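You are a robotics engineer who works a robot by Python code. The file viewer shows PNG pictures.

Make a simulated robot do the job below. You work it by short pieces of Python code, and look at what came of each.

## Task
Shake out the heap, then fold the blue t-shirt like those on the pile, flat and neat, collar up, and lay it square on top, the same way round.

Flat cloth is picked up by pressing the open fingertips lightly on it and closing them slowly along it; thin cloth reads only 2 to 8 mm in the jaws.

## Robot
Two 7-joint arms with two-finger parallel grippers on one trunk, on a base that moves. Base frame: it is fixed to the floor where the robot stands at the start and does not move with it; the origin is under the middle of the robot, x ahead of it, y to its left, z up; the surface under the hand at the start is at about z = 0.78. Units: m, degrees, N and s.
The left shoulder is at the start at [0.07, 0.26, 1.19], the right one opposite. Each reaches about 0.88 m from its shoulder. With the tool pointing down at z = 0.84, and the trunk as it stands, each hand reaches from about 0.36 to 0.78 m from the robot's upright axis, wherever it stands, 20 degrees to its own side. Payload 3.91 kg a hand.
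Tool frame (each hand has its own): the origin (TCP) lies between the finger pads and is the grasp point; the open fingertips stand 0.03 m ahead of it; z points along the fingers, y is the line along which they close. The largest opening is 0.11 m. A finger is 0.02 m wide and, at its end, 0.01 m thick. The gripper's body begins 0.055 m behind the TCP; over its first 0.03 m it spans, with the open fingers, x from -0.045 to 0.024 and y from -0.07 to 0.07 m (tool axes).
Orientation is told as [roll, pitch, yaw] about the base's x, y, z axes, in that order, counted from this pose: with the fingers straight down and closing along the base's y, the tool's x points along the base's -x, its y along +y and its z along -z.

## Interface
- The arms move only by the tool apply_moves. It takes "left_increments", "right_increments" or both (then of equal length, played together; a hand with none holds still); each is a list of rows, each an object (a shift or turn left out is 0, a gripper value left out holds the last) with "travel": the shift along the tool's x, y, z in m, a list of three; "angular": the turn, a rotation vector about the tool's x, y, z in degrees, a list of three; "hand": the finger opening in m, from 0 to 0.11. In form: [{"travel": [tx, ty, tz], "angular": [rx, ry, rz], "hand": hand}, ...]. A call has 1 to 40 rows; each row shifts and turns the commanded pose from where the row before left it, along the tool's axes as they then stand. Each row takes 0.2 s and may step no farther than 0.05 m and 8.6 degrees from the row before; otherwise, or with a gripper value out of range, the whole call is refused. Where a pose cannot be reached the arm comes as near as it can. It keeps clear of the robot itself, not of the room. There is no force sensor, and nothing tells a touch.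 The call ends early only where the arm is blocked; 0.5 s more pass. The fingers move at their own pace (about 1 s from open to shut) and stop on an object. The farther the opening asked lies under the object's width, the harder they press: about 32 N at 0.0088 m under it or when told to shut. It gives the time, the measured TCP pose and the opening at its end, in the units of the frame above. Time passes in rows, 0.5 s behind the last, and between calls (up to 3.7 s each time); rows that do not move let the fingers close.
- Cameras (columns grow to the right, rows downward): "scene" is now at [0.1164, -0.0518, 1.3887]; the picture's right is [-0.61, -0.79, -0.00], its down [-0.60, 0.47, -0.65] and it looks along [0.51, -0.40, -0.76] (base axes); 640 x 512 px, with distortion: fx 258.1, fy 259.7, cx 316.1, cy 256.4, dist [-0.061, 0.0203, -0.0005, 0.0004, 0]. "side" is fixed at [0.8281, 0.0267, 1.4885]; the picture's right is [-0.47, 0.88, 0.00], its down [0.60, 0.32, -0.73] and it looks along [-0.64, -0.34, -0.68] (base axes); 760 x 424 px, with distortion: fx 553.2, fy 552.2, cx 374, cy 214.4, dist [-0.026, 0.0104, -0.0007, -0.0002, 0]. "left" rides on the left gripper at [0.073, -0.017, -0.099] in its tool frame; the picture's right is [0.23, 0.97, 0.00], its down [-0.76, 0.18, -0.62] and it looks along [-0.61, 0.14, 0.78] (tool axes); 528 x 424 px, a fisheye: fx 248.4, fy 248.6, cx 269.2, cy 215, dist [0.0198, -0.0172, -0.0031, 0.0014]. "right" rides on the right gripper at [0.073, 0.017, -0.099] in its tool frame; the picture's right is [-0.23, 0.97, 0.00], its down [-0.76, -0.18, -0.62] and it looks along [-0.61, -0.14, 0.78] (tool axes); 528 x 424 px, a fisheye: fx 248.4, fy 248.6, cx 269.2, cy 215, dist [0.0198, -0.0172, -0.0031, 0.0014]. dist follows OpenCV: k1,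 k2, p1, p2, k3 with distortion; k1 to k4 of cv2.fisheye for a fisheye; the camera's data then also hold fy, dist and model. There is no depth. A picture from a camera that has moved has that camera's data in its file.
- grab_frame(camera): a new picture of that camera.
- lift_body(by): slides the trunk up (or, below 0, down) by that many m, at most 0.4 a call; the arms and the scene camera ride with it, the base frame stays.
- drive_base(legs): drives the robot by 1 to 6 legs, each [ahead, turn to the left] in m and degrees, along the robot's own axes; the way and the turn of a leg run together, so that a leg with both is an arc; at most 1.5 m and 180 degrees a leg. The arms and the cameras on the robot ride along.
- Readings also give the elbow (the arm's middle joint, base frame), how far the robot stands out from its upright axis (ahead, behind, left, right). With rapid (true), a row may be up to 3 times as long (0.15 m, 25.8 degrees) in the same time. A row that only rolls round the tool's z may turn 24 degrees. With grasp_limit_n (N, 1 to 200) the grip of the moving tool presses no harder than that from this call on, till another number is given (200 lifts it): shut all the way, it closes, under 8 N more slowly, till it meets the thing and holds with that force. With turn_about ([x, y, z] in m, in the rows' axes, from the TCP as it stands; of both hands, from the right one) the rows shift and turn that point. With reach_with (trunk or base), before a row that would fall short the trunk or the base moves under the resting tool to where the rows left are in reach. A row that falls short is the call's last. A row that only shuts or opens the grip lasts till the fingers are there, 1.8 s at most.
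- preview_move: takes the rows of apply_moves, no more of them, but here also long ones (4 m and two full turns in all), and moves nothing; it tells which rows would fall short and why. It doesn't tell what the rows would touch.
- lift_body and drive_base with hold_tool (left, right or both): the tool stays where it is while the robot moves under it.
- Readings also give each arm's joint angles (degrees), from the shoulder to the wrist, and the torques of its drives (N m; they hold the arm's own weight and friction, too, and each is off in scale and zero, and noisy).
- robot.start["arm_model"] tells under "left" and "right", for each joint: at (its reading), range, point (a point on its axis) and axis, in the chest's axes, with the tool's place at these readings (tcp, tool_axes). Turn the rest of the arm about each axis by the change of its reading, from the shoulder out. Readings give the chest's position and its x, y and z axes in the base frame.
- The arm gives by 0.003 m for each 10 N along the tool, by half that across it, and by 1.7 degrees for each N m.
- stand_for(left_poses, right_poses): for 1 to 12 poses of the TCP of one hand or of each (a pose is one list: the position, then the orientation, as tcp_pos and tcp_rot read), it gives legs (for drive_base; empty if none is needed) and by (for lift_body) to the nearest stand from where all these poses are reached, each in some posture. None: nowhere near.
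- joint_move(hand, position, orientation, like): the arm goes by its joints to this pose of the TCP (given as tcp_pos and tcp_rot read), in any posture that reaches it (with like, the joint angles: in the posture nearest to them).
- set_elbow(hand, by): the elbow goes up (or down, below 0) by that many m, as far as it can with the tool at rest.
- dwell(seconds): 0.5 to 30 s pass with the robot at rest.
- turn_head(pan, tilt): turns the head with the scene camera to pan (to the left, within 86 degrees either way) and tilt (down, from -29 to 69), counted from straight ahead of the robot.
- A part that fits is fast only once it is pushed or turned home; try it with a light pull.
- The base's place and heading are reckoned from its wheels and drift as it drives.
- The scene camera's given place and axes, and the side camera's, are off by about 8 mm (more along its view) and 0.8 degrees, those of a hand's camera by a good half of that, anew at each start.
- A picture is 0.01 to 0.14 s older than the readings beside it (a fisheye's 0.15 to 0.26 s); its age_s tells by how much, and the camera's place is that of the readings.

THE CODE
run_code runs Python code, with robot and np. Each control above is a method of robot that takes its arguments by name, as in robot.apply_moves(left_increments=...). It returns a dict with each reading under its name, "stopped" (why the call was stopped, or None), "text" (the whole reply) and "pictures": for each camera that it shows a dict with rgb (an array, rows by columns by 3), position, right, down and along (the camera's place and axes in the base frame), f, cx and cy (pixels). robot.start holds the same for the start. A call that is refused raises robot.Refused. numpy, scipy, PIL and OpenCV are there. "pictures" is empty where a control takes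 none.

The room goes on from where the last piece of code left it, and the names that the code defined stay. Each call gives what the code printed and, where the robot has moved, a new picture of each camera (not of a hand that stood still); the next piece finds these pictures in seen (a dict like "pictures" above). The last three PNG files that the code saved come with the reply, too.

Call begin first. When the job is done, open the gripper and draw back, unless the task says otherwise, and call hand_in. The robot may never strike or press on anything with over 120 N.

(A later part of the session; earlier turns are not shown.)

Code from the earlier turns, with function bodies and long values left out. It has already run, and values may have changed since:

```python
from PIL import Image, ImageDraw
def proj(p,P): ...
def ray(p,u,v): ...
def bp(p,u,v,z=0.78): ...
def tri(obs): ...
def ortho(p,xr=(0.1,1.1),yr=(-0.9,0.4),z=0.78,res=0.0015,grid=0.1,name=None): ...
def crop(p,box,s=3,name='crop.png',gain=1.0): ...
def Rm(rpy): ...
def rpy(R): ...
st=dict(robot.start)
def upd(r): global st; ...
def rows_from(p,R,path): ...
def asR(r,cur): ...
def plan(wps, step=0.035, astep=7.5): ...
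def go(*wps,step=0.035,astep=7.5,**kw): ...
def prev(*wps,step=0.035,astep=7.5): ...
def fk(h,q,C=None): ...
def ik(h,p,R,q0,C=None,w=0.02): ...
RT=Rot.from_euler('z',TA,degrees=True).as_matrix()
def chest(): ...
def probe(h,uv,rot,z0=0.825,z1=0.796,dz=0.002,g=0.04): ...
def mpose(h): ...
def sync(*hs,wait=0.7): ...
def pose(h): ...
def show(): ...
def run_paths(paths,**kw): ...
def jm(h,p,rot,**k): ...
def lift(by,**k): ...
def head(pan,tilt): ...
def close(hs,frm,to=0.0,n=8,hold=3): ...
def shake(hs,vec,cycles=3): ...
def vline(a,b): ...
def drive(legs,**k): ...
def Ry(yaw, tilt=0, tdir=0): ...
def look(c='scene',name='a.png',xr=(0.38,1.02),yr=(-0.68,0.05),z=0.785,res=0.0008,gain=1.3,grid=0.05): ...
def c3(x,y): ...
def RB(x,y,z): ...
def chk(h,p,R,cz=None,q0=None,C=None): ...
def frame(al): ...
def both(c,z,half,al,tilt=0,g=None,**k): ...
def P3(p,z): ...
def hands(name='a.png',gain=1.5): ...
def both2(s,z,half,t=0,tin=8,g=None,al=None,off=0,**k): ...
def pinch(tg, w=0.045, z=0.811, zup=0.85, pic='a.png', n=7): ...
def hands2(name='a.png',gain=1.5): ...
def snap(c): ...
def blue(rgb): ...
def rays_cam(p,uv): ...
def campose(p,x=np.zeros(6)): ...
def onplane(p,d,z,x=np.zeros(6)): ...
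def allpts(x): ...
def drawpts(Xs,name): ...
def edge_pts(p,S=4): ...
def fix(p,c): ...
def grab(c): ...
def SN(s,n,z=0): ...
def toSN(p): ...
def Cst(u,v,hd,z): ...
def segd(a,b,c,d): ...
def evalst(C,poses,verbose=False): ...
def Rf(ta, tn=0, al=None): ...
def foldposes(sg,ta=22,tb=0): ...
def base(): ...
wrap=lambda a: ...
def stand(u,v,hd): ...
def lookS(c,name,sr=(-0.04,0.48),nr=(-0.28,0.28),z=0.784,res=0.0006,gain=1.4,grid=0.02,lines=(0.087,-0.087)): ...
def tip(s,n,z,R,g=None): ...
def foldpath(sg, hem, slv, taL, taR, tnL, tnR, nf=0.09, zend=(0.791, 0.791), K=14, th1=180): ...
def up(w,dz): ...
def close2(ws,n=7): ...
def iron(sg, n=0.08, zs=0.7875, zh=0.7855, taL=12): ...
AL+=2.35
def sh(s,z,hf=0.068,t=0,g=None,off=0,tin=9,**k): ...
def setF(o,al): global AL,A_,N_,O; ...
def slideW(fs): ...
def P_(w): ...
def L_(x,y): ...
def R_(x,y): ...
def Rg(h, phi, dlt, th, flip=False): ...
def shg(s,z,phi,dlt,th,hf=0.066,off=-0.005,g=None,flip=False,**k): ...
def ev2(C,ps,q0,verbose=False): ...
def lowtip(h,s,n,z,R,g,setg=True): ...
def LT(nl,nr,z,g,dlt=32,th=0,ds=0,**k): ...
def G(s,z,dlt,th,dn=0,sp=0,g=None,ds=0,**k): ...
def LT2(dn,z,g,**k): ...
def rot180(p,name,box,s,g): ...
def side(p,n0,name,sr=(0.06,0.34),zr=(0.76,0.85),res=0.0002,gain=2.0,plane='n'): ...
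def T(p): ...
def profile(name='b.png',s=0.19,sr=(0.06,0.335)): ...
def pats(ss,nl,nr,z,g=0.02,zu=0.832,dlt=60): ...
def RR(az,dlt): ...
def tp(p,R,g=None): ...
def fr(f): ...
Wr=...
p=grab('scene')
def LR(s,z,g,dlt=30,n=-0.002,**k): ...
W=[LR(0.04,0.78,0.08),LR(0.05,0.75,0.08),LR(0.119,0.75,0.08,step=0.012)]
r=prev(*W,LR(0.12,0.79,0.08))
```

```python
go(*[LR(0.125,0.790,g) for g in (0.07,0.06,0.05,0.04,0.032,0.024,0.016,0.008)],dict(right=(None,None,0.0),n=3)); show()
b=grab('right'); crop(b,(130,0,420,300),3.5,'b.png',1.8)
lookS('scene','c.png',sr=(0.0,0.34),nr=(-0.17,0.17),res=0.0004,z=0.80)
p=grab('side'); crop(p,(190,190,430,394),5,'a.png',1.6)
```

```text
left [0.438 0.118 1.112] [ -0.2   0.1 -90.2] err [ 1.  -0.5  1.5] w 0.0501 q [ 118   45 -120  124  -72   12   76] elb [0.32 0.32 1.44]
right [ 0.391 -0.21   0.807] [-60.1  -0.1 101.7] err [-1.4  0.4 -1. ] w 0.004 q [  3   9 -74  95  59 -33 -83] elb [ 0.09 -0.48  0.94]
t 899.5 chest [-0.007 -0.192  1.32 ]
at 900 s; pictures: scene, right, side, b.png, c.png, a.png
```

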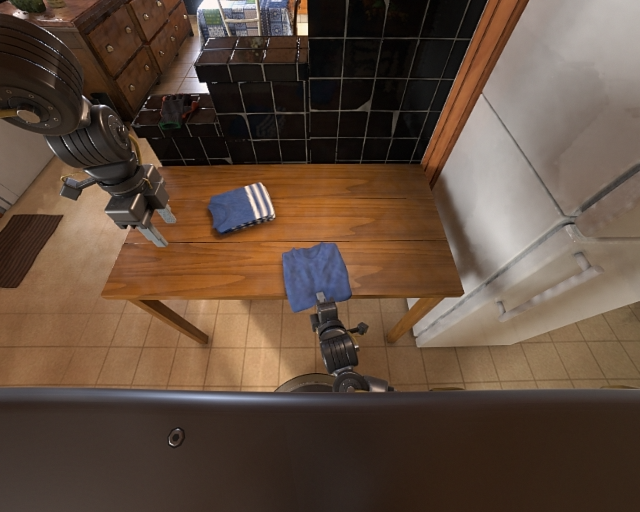

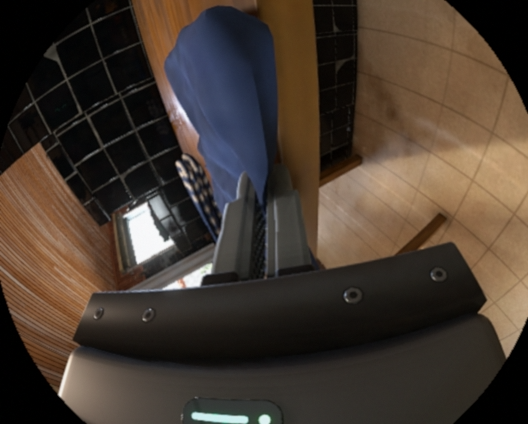

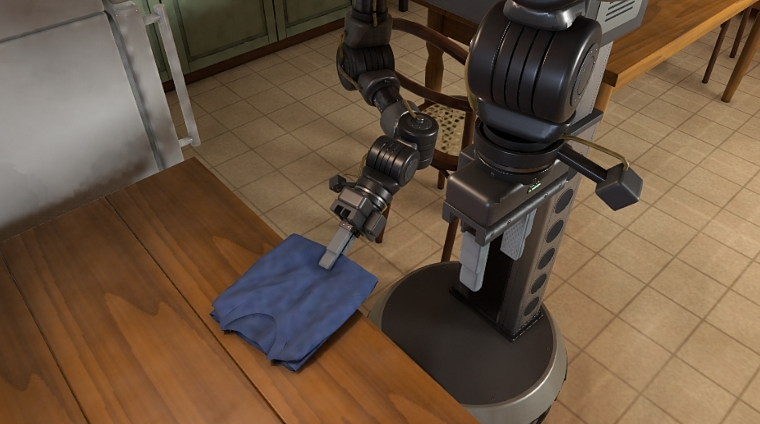

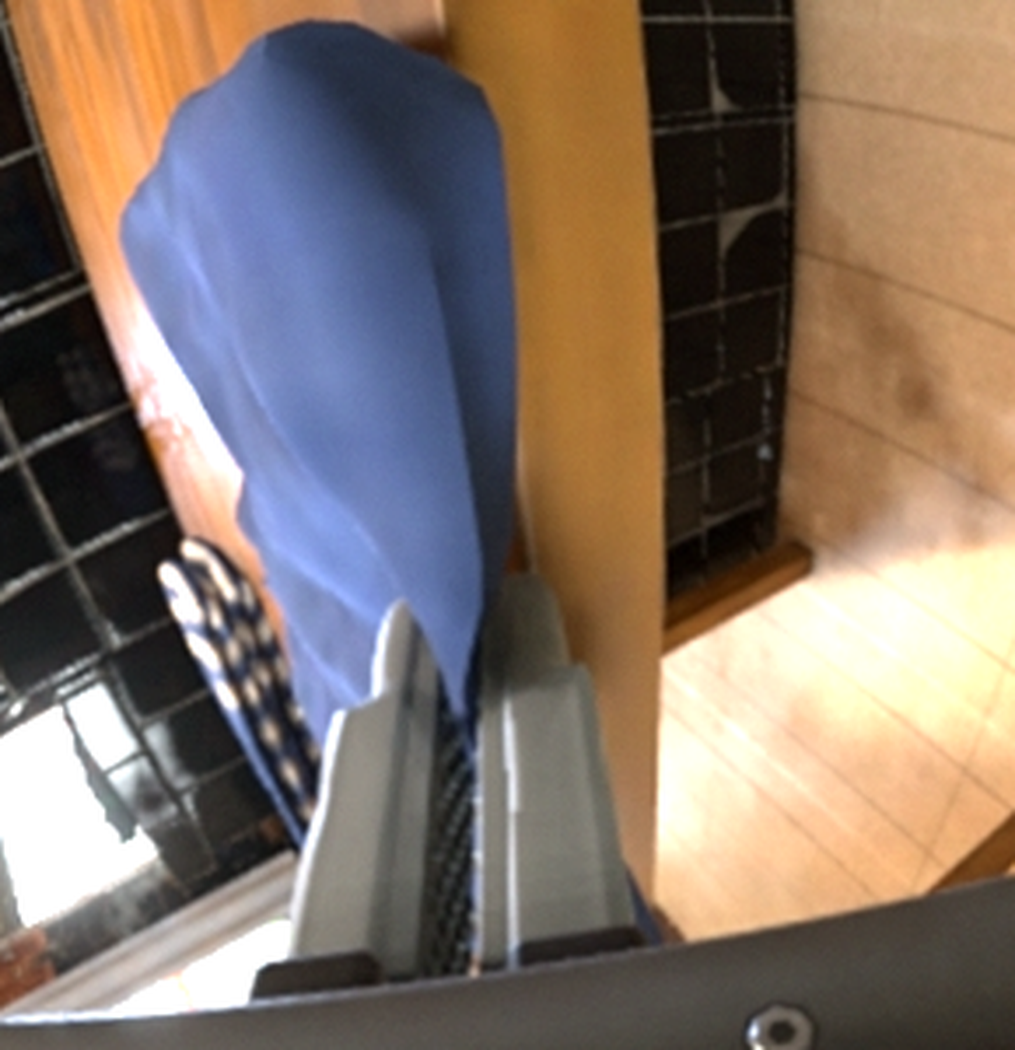

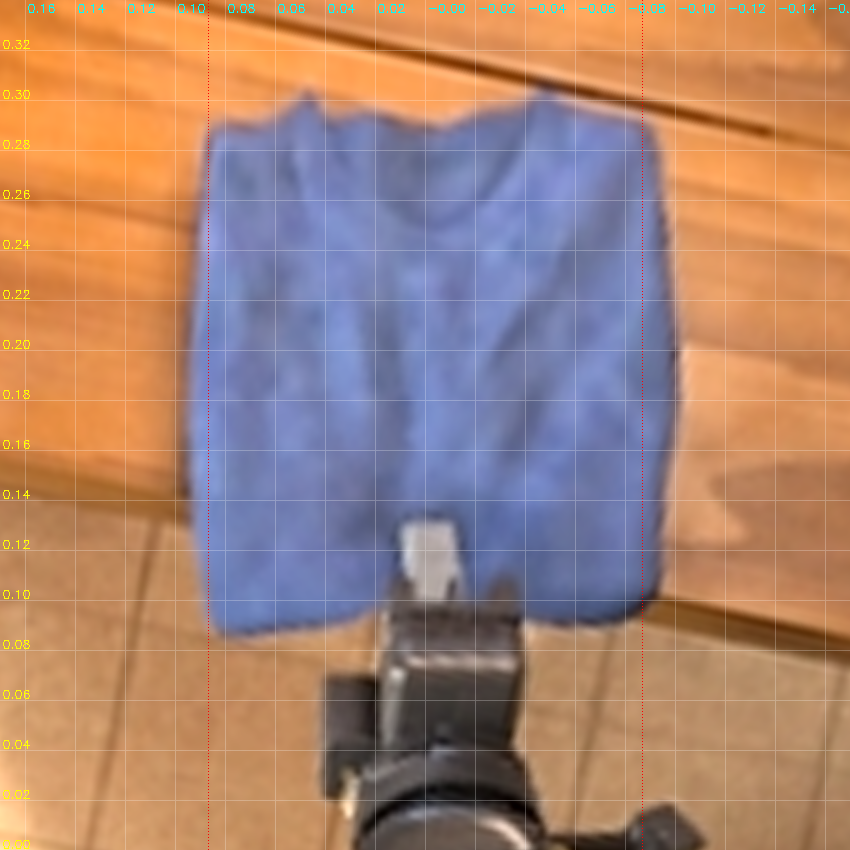

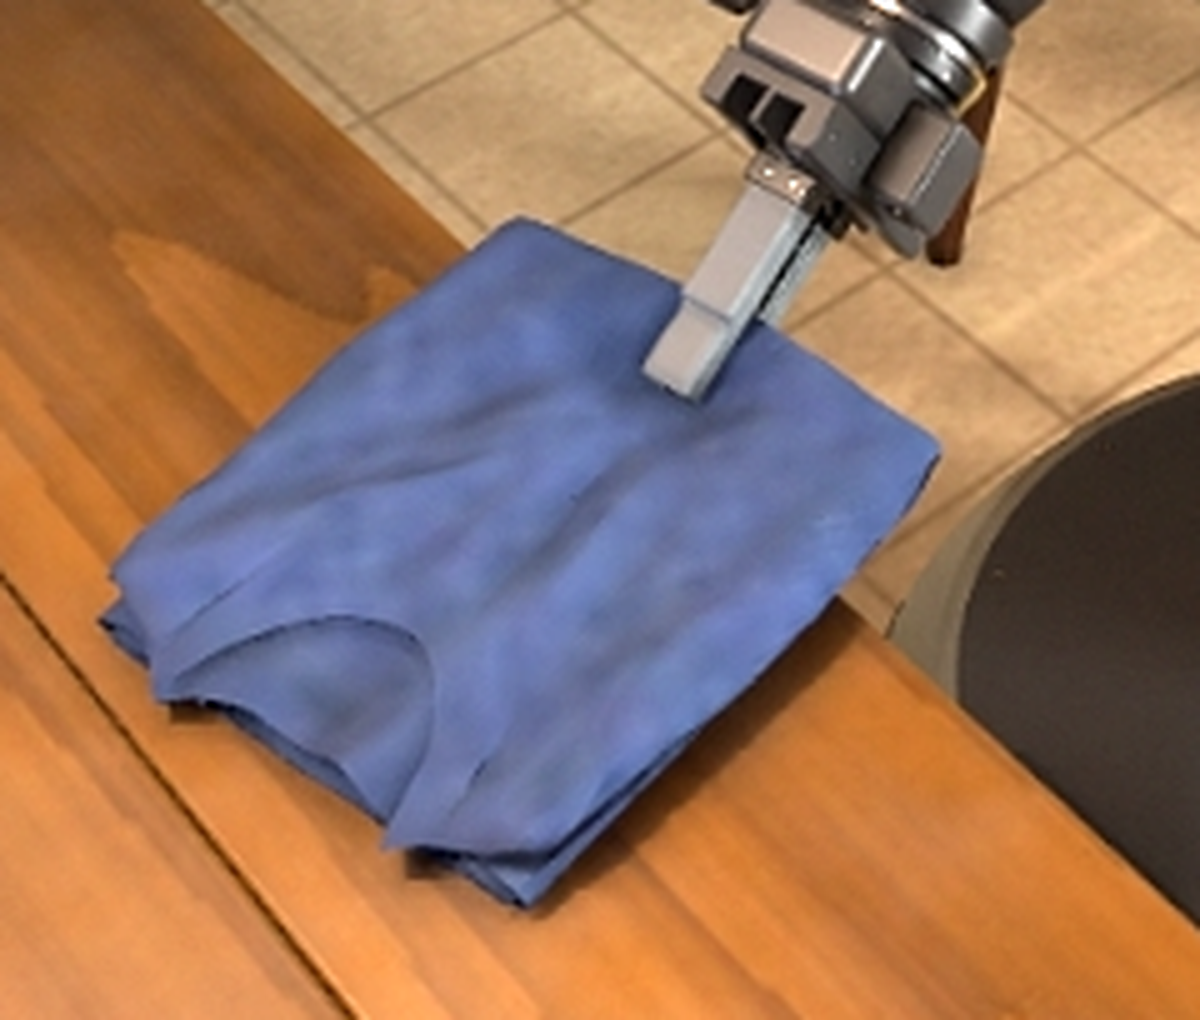

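```python
def HR(s,z,dlt,daz=0,n=-0.002,**k): return dict(right=tp(SN(s,n,z),RR(AL+daz,dlt)),**k)
Wl=[HR(0.127,0.82,36),HR(0.135,0.86,45),HR(0.16,0.91,58),HR(0.2,0.96,73),HR(0.23,1.0,86)]
r=prev(*Wl)
go(*Wl[:3],step=0.012,astep=4); show()
p=grab('side'); crop(p,(170,130,430,394),4,'a.png',1.6)
r=prev(*Wl[3:])
```

```text
right hand would fall short: row 4, 5, 6, 7, 8, 9, 10 (row 4: the arm would meet the robot's body; short by 0.014 m and 3.0 degrees; another posture of the arm reaches the last pose; with reach_with the robot looks for a place from which the rows are in reach)
["right hand out of reach, approached as far as the arm can: row 9 (row 9: the arm would meet the robot's body; short by 0.005 m and 1.0 degrees)"]
left [0.438 0.118 1.112] [ -0.2   0.1 -90.2] err [0. 0. 0.] w 0.0501 q [ 118   45 -120  124  -72   11   76] elb [0.32 0.32 1.44]
right [ 0.411 -0.206  0.896] [-42.    0.  101.6] err [0. 0. 0.] w 0.0039 q [   4   -7  -58  111   84  -60 -135] elb [ 0.1  -0.38  0.95]
t 902.6 chest [-0.007 -0.192  1.321]
Traceback (most recent call last):
  File "code140", line 4, in <module>
    go(*Wl[:3],step=0.012,astep=4); show()
    ~~^^^^^^^^^^^^^^^^^^^^^^^^^^^^
  File "code3", line 53, in go
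    def go(*wps,step=0.035,astep=7.5,**kw): return run_paths(plan(wps,step,astep),**kw)
                                                   ~~~~~~~~~^^^^^^^^^^^^^^^^^^^^^^^^^^^
  File "code14", line 19, in run_paths
    print(bad); sync(); show(); raise RuntimeError('move fell short')
                                ^^^^^^^^^^^^^^^^^^^^^^^^^^^^^^^^^^^^^
RuntimeError: move fell short
at 903 s; pictures: scene, right, side
```

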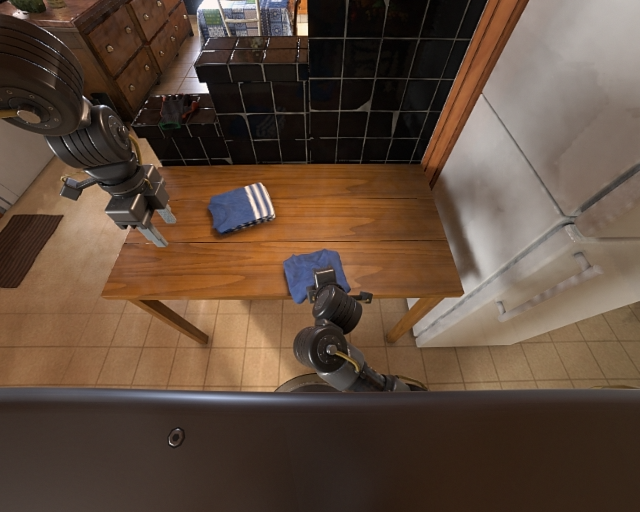

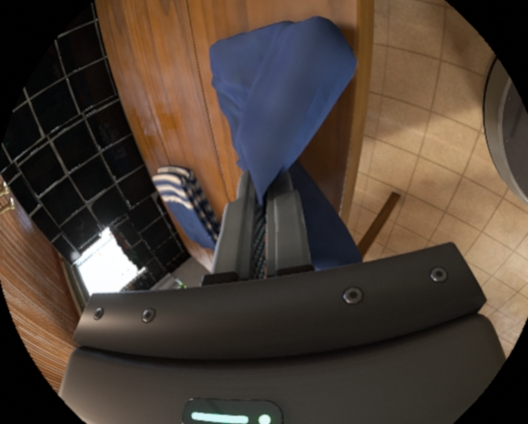

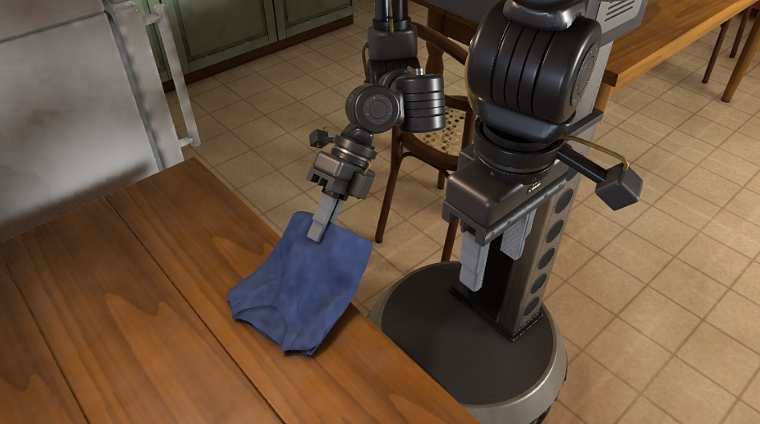

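```python
go(HR(0.122,0.845,40,daz=4),HR(0.115,0.825,32,daz=6),step=0.012,astep=4); show()
r=upd(robot.set_elbow(hand='right',by=0.03)); sync(); show()
```

```text
left [0.438 0.117 1.113] [ -0.2   0.1 -90.2] err [-0.2 -0.3  0.2] w 0.0501 q [ 118   45 -120  124  -72   12   76] elb [0.32 0.32 1.44]
right [ 0.385 -0.215  0.841] [-57.7  -0.1 108.3] err [ 3.1 -0.4 -0.1] w 0.0039 q [ -4  10 -62 107  46 -37 -94] elb [ 0.05 -0.49  0.94]
t 904.3 chest [-0.007 -0.191  1.32 ]
left [0.438 0.118 1.113] [ -0.2   0.1 -90.2] err [0. 0. 0.] w 0.0501 q [ 118   45 -120  124  -72   11   76] elb [0.32 0.32 1.44]
right [ 0.385 -0.215  0.84 ] [-57.7  -0.1 108.3] err [0. 0. 0.] w 0.0039 q [ 20  16 -99 104  72 -48 -78] elb [ 0.18 -0.53  0.97]
t 906.6 chest [-0.007 -0.191  1.321]
at 907 s; pictures: scene, right, side
```

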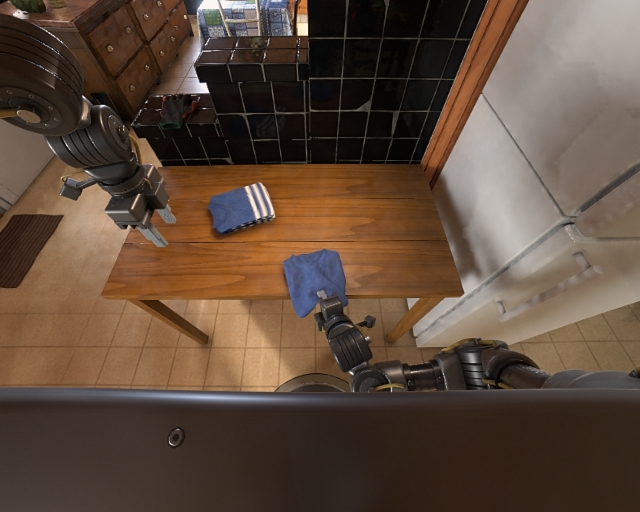

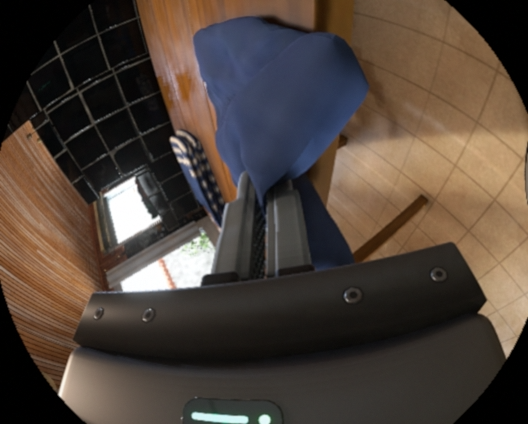

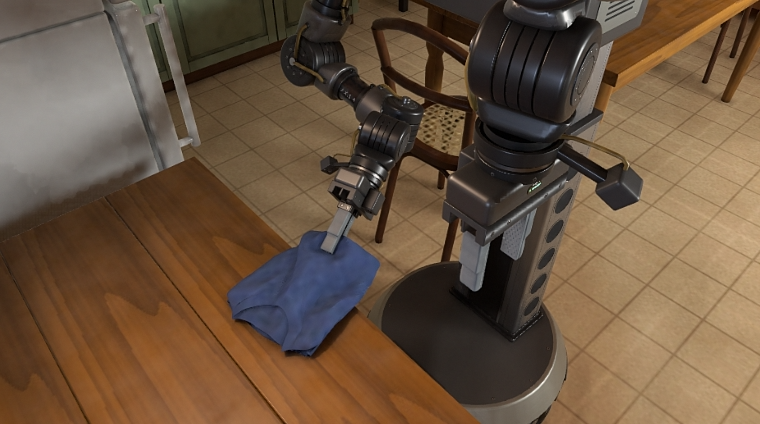

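```python
go(dict(left=(RB(0.25,0.50,1.12),Ry(-60))));
r=drive([[0,-18]],hold_tool='right'); show(); print(r['stopped'])
r=drive([[0,-17]],hold_tool='right'); show(); print(r['stopped'],base())
r=prev(*Wl[1:])
```

```text
['left hand out of reach, approached as far as the arm can: row 6 (row 6: joint 3, 4, 5 at its end (1 is at the shoulder); short by 0.006 m and 1.0 degrees)']
left [0.299 0.256 1.119] [ -0.1  -0.4 -67.8] err [0. 0. 0.] w 0.0501 q [ 153   77 -146  142  -84   12   82] elb [0.14 0.43 1.4 ]
right [ 0.384 -0.215  0.841] [-57.7  -0.1 108.3] err [0. 0. 0.] w 0.0039 q [ 20  16 -99 104  73 -49 -79] elb [ 0.19 -0.53  0.97]
t 909.0 chest [-0.007 -0.191  1.318]
Traceback (most recent call last):
  File "code142", line 1, in <module>
    go(dict(left=(RB(0.25,0.50,1.12),Ry(-60))));
    ~~^^^^^^^^^^^^^^^^^^^^^^^^^^^^^^^^^^^^^^^^^
  File "code3", line 53, in go
    def go(*wps,step=0.035,astep=7.5,**kw): return run_paths(plan(wps,step,astep),**kw)
                                                   ~~~~~~~~~^^^^^^^^^^^^^^^^^^^^^^^^^^^
  File "code14", line 19, in run_paths
    print(bad); sync(); show(); raise RuntimeError('move fell short')
                                ^^^^^^^^^^^^^^^^^^^^^^^^^^^^^^^^^^^^^
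RuntimeError: move fell short
at 909 s; pictures: scene, left, side
```

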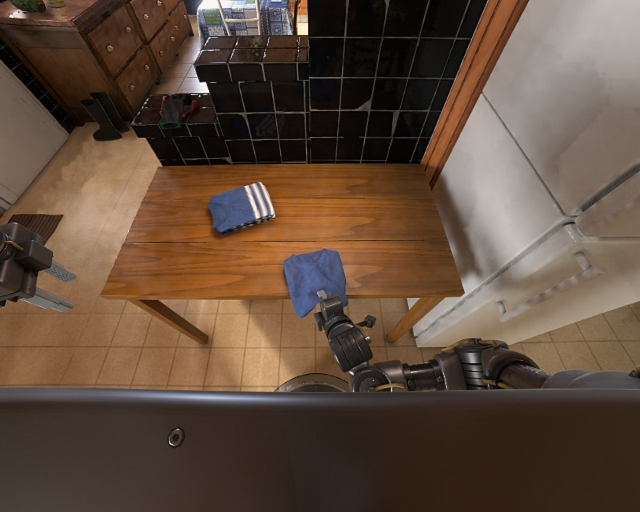

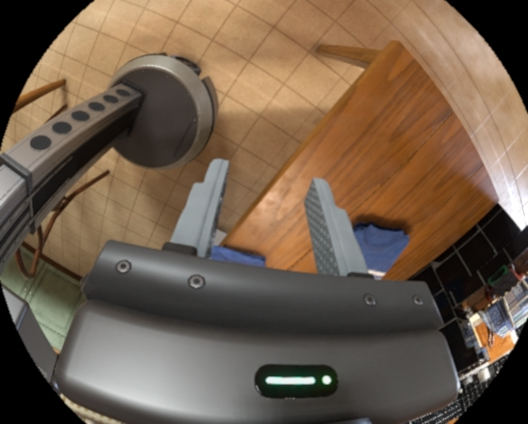

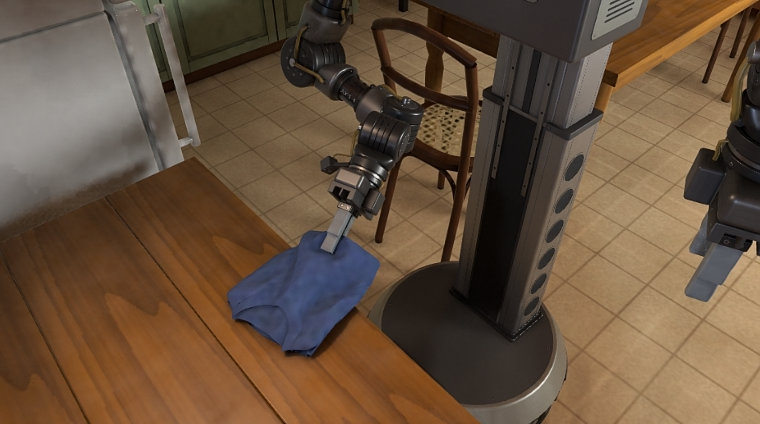

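```python
go(dict(left=(RB(0.34,0.52,1.08),Ry(-70))));
r=drive([[0,-18]],hold_tool='right'); show(); print(r['stopped'])
r=drive([[0,-17]],hold_tool='right'); show(); print(r['stopped'],base())
r=prev(*Wl[1:])
```

```text
['left hand out of reach, approached as far as the arm can: row 1 (row 1: joint 3, 5 at its end (1 is at the shoulder); short by 0.02 m and 0.0 degrees)']
left [0.305 0.263 1.113] [  0.2   0.2 -68.3] err [0. 0. 0.] w 0.0501 q [ 152   77 -146  140  -84   11   80] elb [0.14 0.43 1.4 ]
right [ 0.384 -0.215  0.841] [-57.7  -0.1 108.3] err [0. 0. 0.] w 0.0039 q [ 20  16 -99 104  73 -49 -79] elb [ 0.19 -0.53  0.97]
t 910.3 chest [-0.007 -0.19   1.319]
Traceback (most recent call last):
  File "code143", line 1, in <module>
    go(dict(left=(RB(0.34,0.52,1.08),Ry(-70))));
    ~~^^^^^^^^^^^^^^^^^^^^^^^^^^^^^^^^^^^^^^^^^
  File "code3", line 53, in go
    def go(*wps,step=0.035,astep=7.5,**kw): return run_paths(plan(wps,step,astep),**kw)
                                                   ~~~~~~~~~^^^^^^^^^^^^^^^^^^^^^^^^^^^
  File "code14", line 19, in run_paths
    print(bad); sync(); show(); raise RuntimeError('move fell short')
                                ^^^^^^^^^^^^^^^^^^^^^^^^^^^^^^^^^^^^^
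RuntimeError: move fell short
at 910 s; pictures: scene, left, side
```

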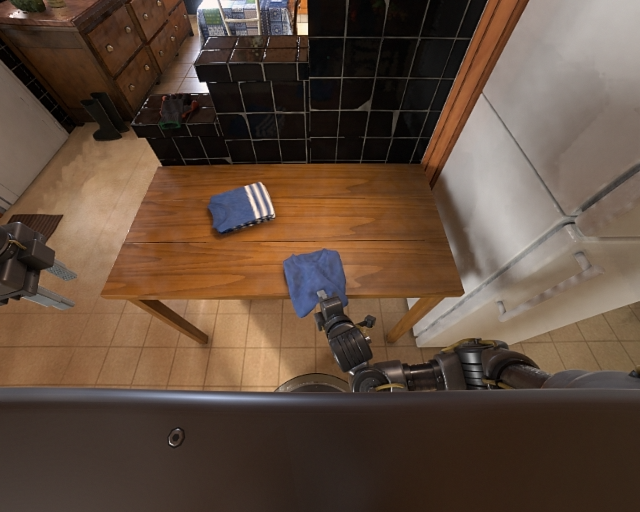

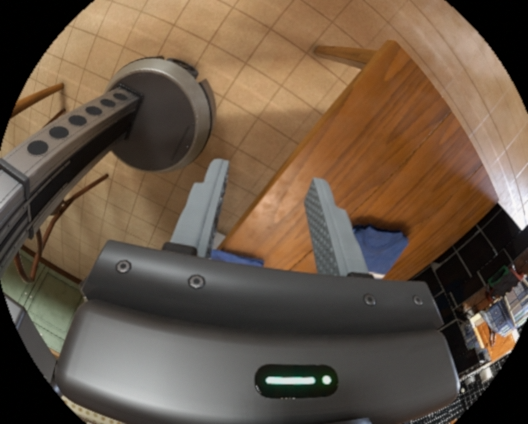

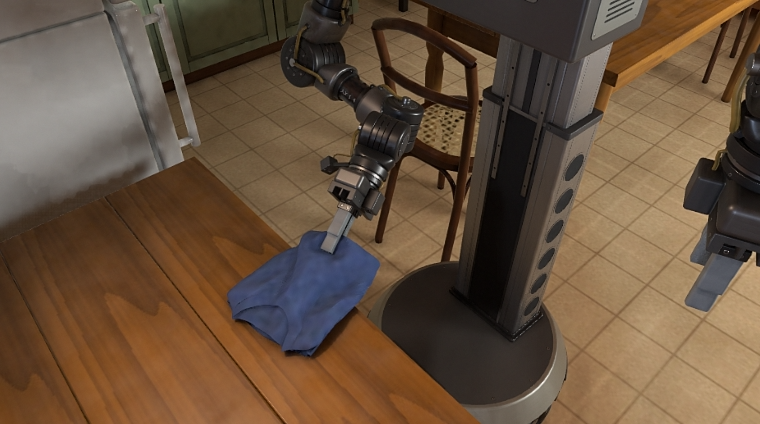

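```python
go(dict(left=(RB(0.38,0.40,1.08),Ry(-78,12,20)))); show()
go(dict(left=(RB(0.36,0.53,1.06),Ry(-65,25,40)))); show()
r=drive([[0,-18]],hold_tool='right'); show(); print(r['stopped'])
r=drive([[0,-17]],hold_tool='right'); show(); print(r['stopped'],base())
r=prev(*Wl[1:])
```

```text
left [0.376 0.204 1.079] [ 11.6   1.6 -77.8] err [-0.6 -2.7 -1.2] w 0.0501 q [ 126   62 -134  140  -71  -10   85] elb [0.24 0.39 1.42]
right [ 0.384 -0.215  0.84 ] [-57.7  -0.1 108.3] err [ 0.4 -0.1 -0.2] w 0.0039 q [ 20  16 -99 104  72 -48 -78] elb [ 0.18 -0.52  0.97]
t 911.3 chest [-0.007 -0.192  1.321]
left [0.358 0.334 1.058] [ 24.2   6.4 -63.6] err [-0.2 -1.4 -2.4] w 0.0501 q [ 129   84 -136  135  -82  -28   75] elb [0.13 0.44 1.34]
right [ 0.384 -0.215  0.84 ] [-57.7  -0.2 108.3] err [ 0.7 -0.2 -0.5] w 0.0039 q [ 20  16 -99 104  72 -48 -78] elb [ 0.18 -0.53  0.97]
t 912.7 chest [-0.006 -0.192  1.321]
left [0.497 0.201 1.058] [ 24.1   6.3 -80.9] err [0. 0. 0.] w 0.0501 q [ 128   84 -134  136  -83  -27   75] elb [0.31 0.37 1.34]
right [ 0.385 -0.21   0.841] [-57.8  -0.2 108.7] err [0. 0. 0.] w 0.0039 q [  26    8 -100   96   47  -48  -66] elb [ 0.12 -0.53  0.98]
t 916.9 chest [-0.006 -0.191  1.321]
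None
left [0.589 0.042 1.058] [ 23.9   6.1 -97.6] err [0. 0. 0.] w 0.0501 q [ 127   85 -133  135  -83  -27   75] elb [0.46 0.26 1.34]
right [ 0.385 -0.208  0.84 ] [-58.1  -0.1 109.4] err [0. 0. 0.] w 0.0039 q [ 27  -1 -99  88  26 -43 -59] elb [ 0.06 -0.51  0.98]
t 921.2 chest [-0.006 -0.192  1.321]
None (np.float64(-0.0051182217642202115), np.float64(-0.1950441586051022), -34.3)
right hand would fall short: row 5, 6, 7, 8, 9, 10 (row 5: the arm would meet the robot's body; short by 0.02 m and 4.0 degrees; no clear posture reaches the last pose from here; with reach_with the robot looks for a place from which the rows are in reach)
at 921 s; pictures: scene, right, left, side
```

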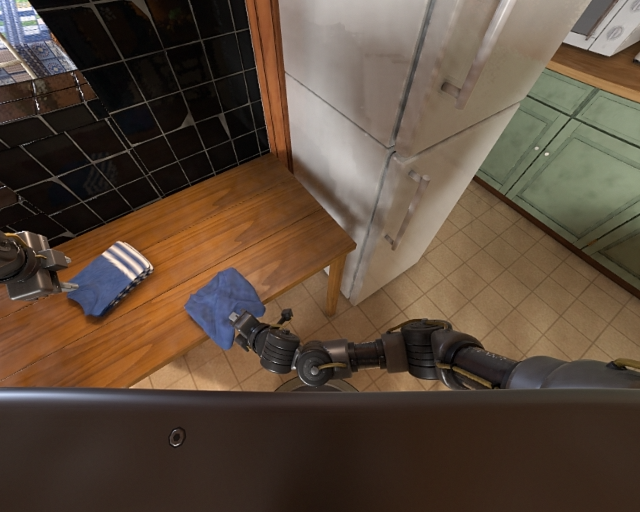

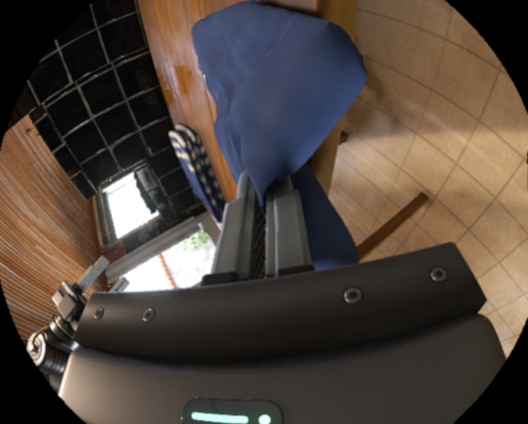

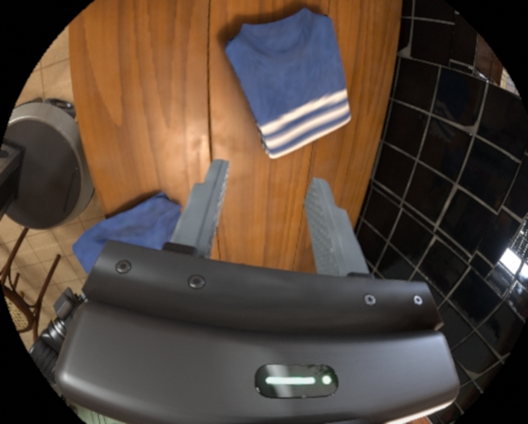

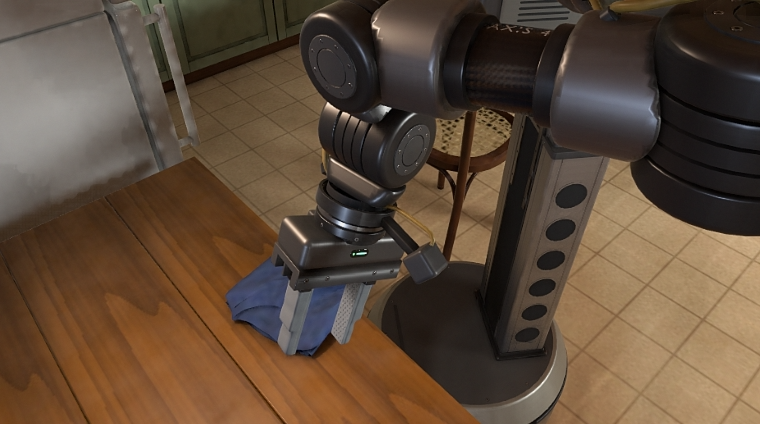

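```python
for k in range(3):
    r=upd(robot.set_elbow(hand='right',by=0.06)); sync(); print(np.round(st['right_joint angles']),np.round(RT.T@np.array(st['right_elbow']),2) if 'right_elbow' in st else '')
show()
Wl=[HR(0.13,0.86,45,daz=8),HR(0.16,0.91,58,daz=12),HR(0.19,0.96,73,daz=20),HR(0.20,1.0,86,daz=30,n=-0.03)]
r=prev(*Wl)
```

```text
[  44.   -6. -123.   88.   30.  -51.  -33.] [ 0.15 -0.53  1.04]
[  56.  -13. -138.   88.   29.  -56.  -11.] [ 0.2  -0.52  1.1 ]
[  62.  -19. -146.   88.   26.  -60.    5.] [ 0.23 -0.5   1.14]
left [0.589 0.042 1.058] [ 23.9   6.3 -97.5] err [0. 0. 0.] w 0.0501 q [ 126   85 -133  135  -83  -27   75] elb [0.46 0.26 1.33]
right [ 0.385 -0.208  0.84 ] [-58.1   0.1 109.4] err [0. 0. 0.] w 0.0039 q [  62  -19 -146   88   26  -60    5] elb [ 0.23 -0.5   1.14]
t 927.0 chest [-0.007 -0.191  1.321]
right hand would fall short: row 6, 7, 9, 10 (row 6: joint 2 at its end (1 is at the shoulder); short by 0.022 m and 6.0 degrees; no clear posture reaches the last pose from here; it does with the tool turned by [11.0, -28.0, 0.0] degrees about the base axes; with reach_with the robot looks for a place from which the rows are in reach)
at 927 s; pictures: scene, side
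```

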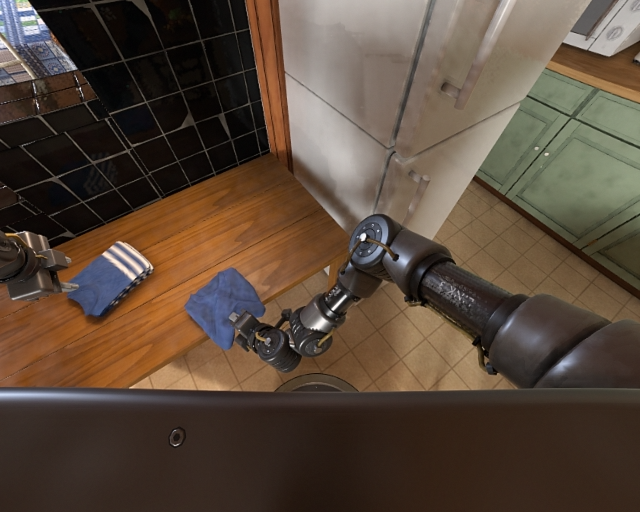

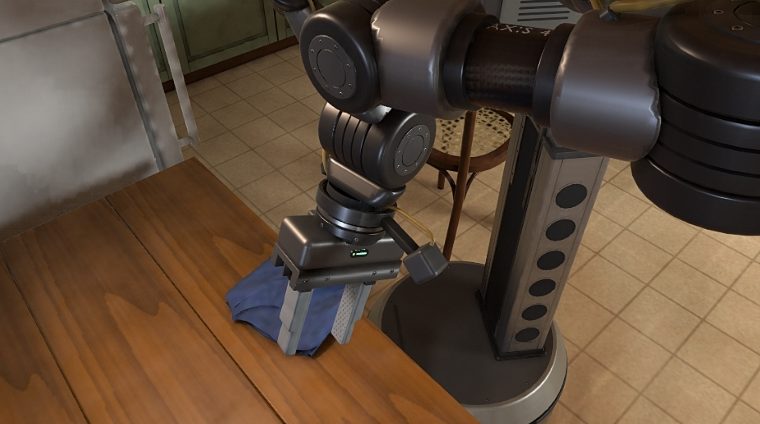

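```python
go(*Wl[:2],step=0.012,astep=4); show()
r=drive([[0,22]],hold_tool='right'); show(); print(r['stopped'],base())
r=prev(*Wl[2:])
p=grab('side'); crop(p,(170,130,430,394),4,'a.png',1.6)
```

```text
left [0.589 0.042 1.057] [ 23.8   6.2 -97.7] err [ 0.2  0.3 -0.3] w 0.0501 q [ 126   85 -133  135  -83  -27   75] elb [0.46 0.26 1.33]
right [ 0.436 -0.204  0.935] [-31.9  -0.2 113.9] err [0.2 0.2 0.1] w 0.0039 q [ 59 -18 -89  83 -63 -49  22] elb [ 0.23 -0.5   1.14]
t 929.6 chest [-0.007 -0.19   1.321]
left [0.457 0.249 1.057] [ 23.9   6.3 -75.5] err [0. 0. 0.] w 0.0501 q [ 129   84 -135  136  -83  -27   75] elb [0.26 0.4  1.34]
right [ 0.435 -0.201  0.936] [-31.8   0.  114. ] err [0. 0. 0.] w 0.0039 q [ 58   0 -82 102 -83 -57  51] elb [ 0.33 -0.5   1.12]
t 934.8 chest [-0.007 -0.191  1.318]
None (np.float64(-0.011072052774915388), np.float64(-0.19139835330365174), -12.399999999999999)
every row is in reach
at 935 s; pictures: scene, right, left, side, a.png
```

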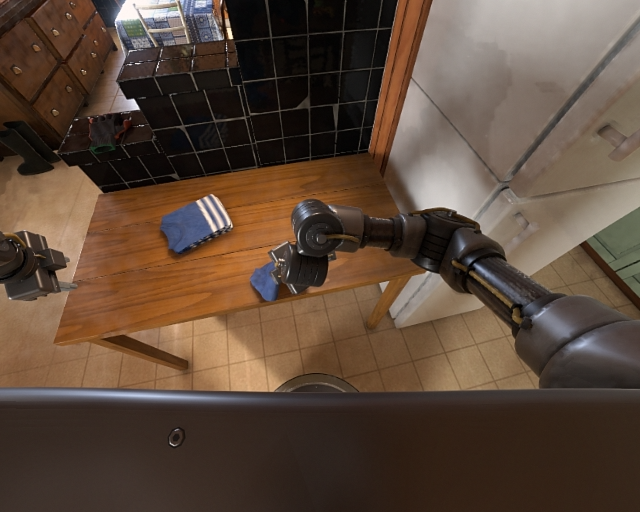

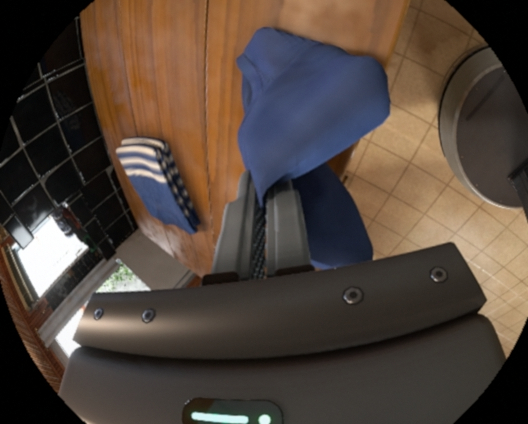

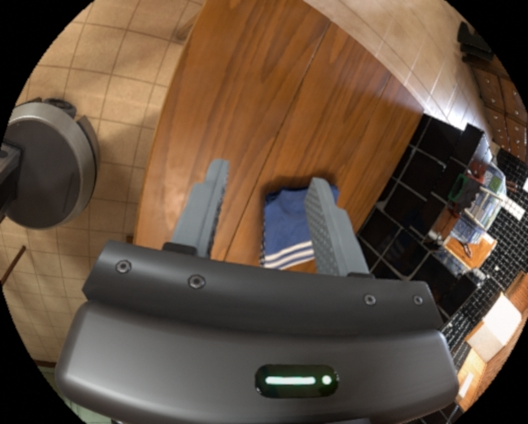

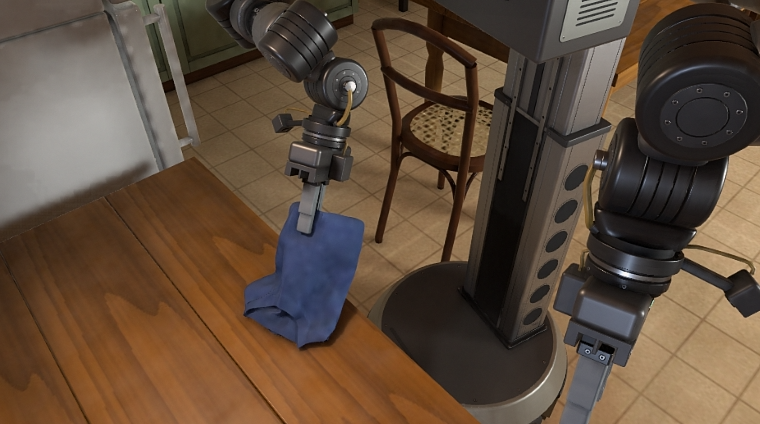

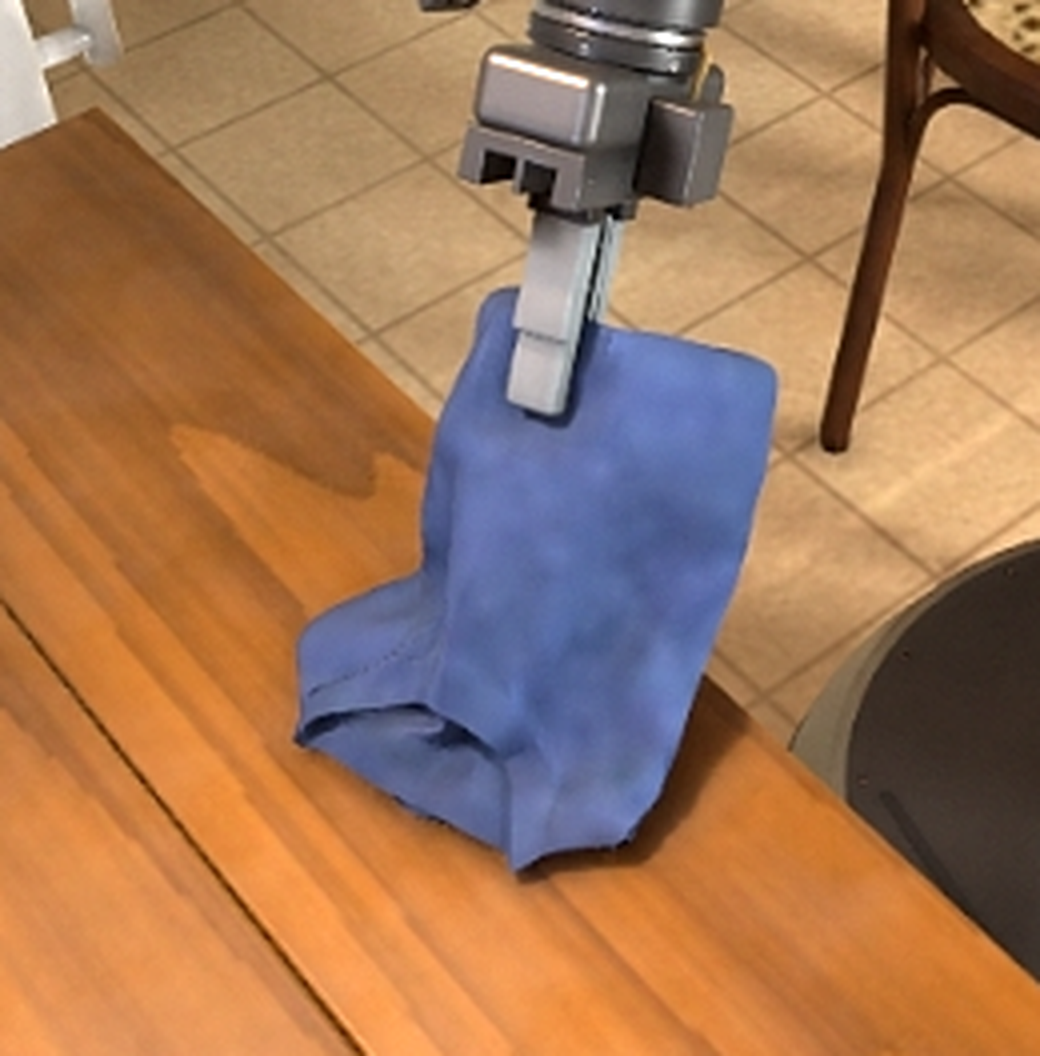

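```python
go(HR(0.19,0.96,73,daz=14),HR(0.21,1.0,88,daz=14),dict(right=(None,),n=3),step=0.012,astep=4); show()
p=grab('side'); crop(p,(170,100,430,364),4,'a.png',1.6)
b=grab('right'); crop(b,(150,0,440,300),3.5,'b.png',1.8)
p=grab('left'); crop(p,(0,0,528,424),2,'c.png',1.5)
```

```text
left [0.458 0.248 1.059] [ 23.9   6.3 -75.5] err [ 0.4 -1.1  1.8] w 0.0501 q [ 133   84 -139  136  -83  -26   76] elb [0.26 0.4  1.34]
right [ 0.5   -0.188  1.031] [ -2.1   0.  116. ] err [1.8 0.  1.2] w 0.0043 q [ 91 -17 -95  66 -84   1  44] elb [ 0.38 -0.4   1.32]
t 937.6 chest [-0.008 -0.191  1.314]
at 940 s; pictures: scene, right, side, a.png, b.png, c.png
```

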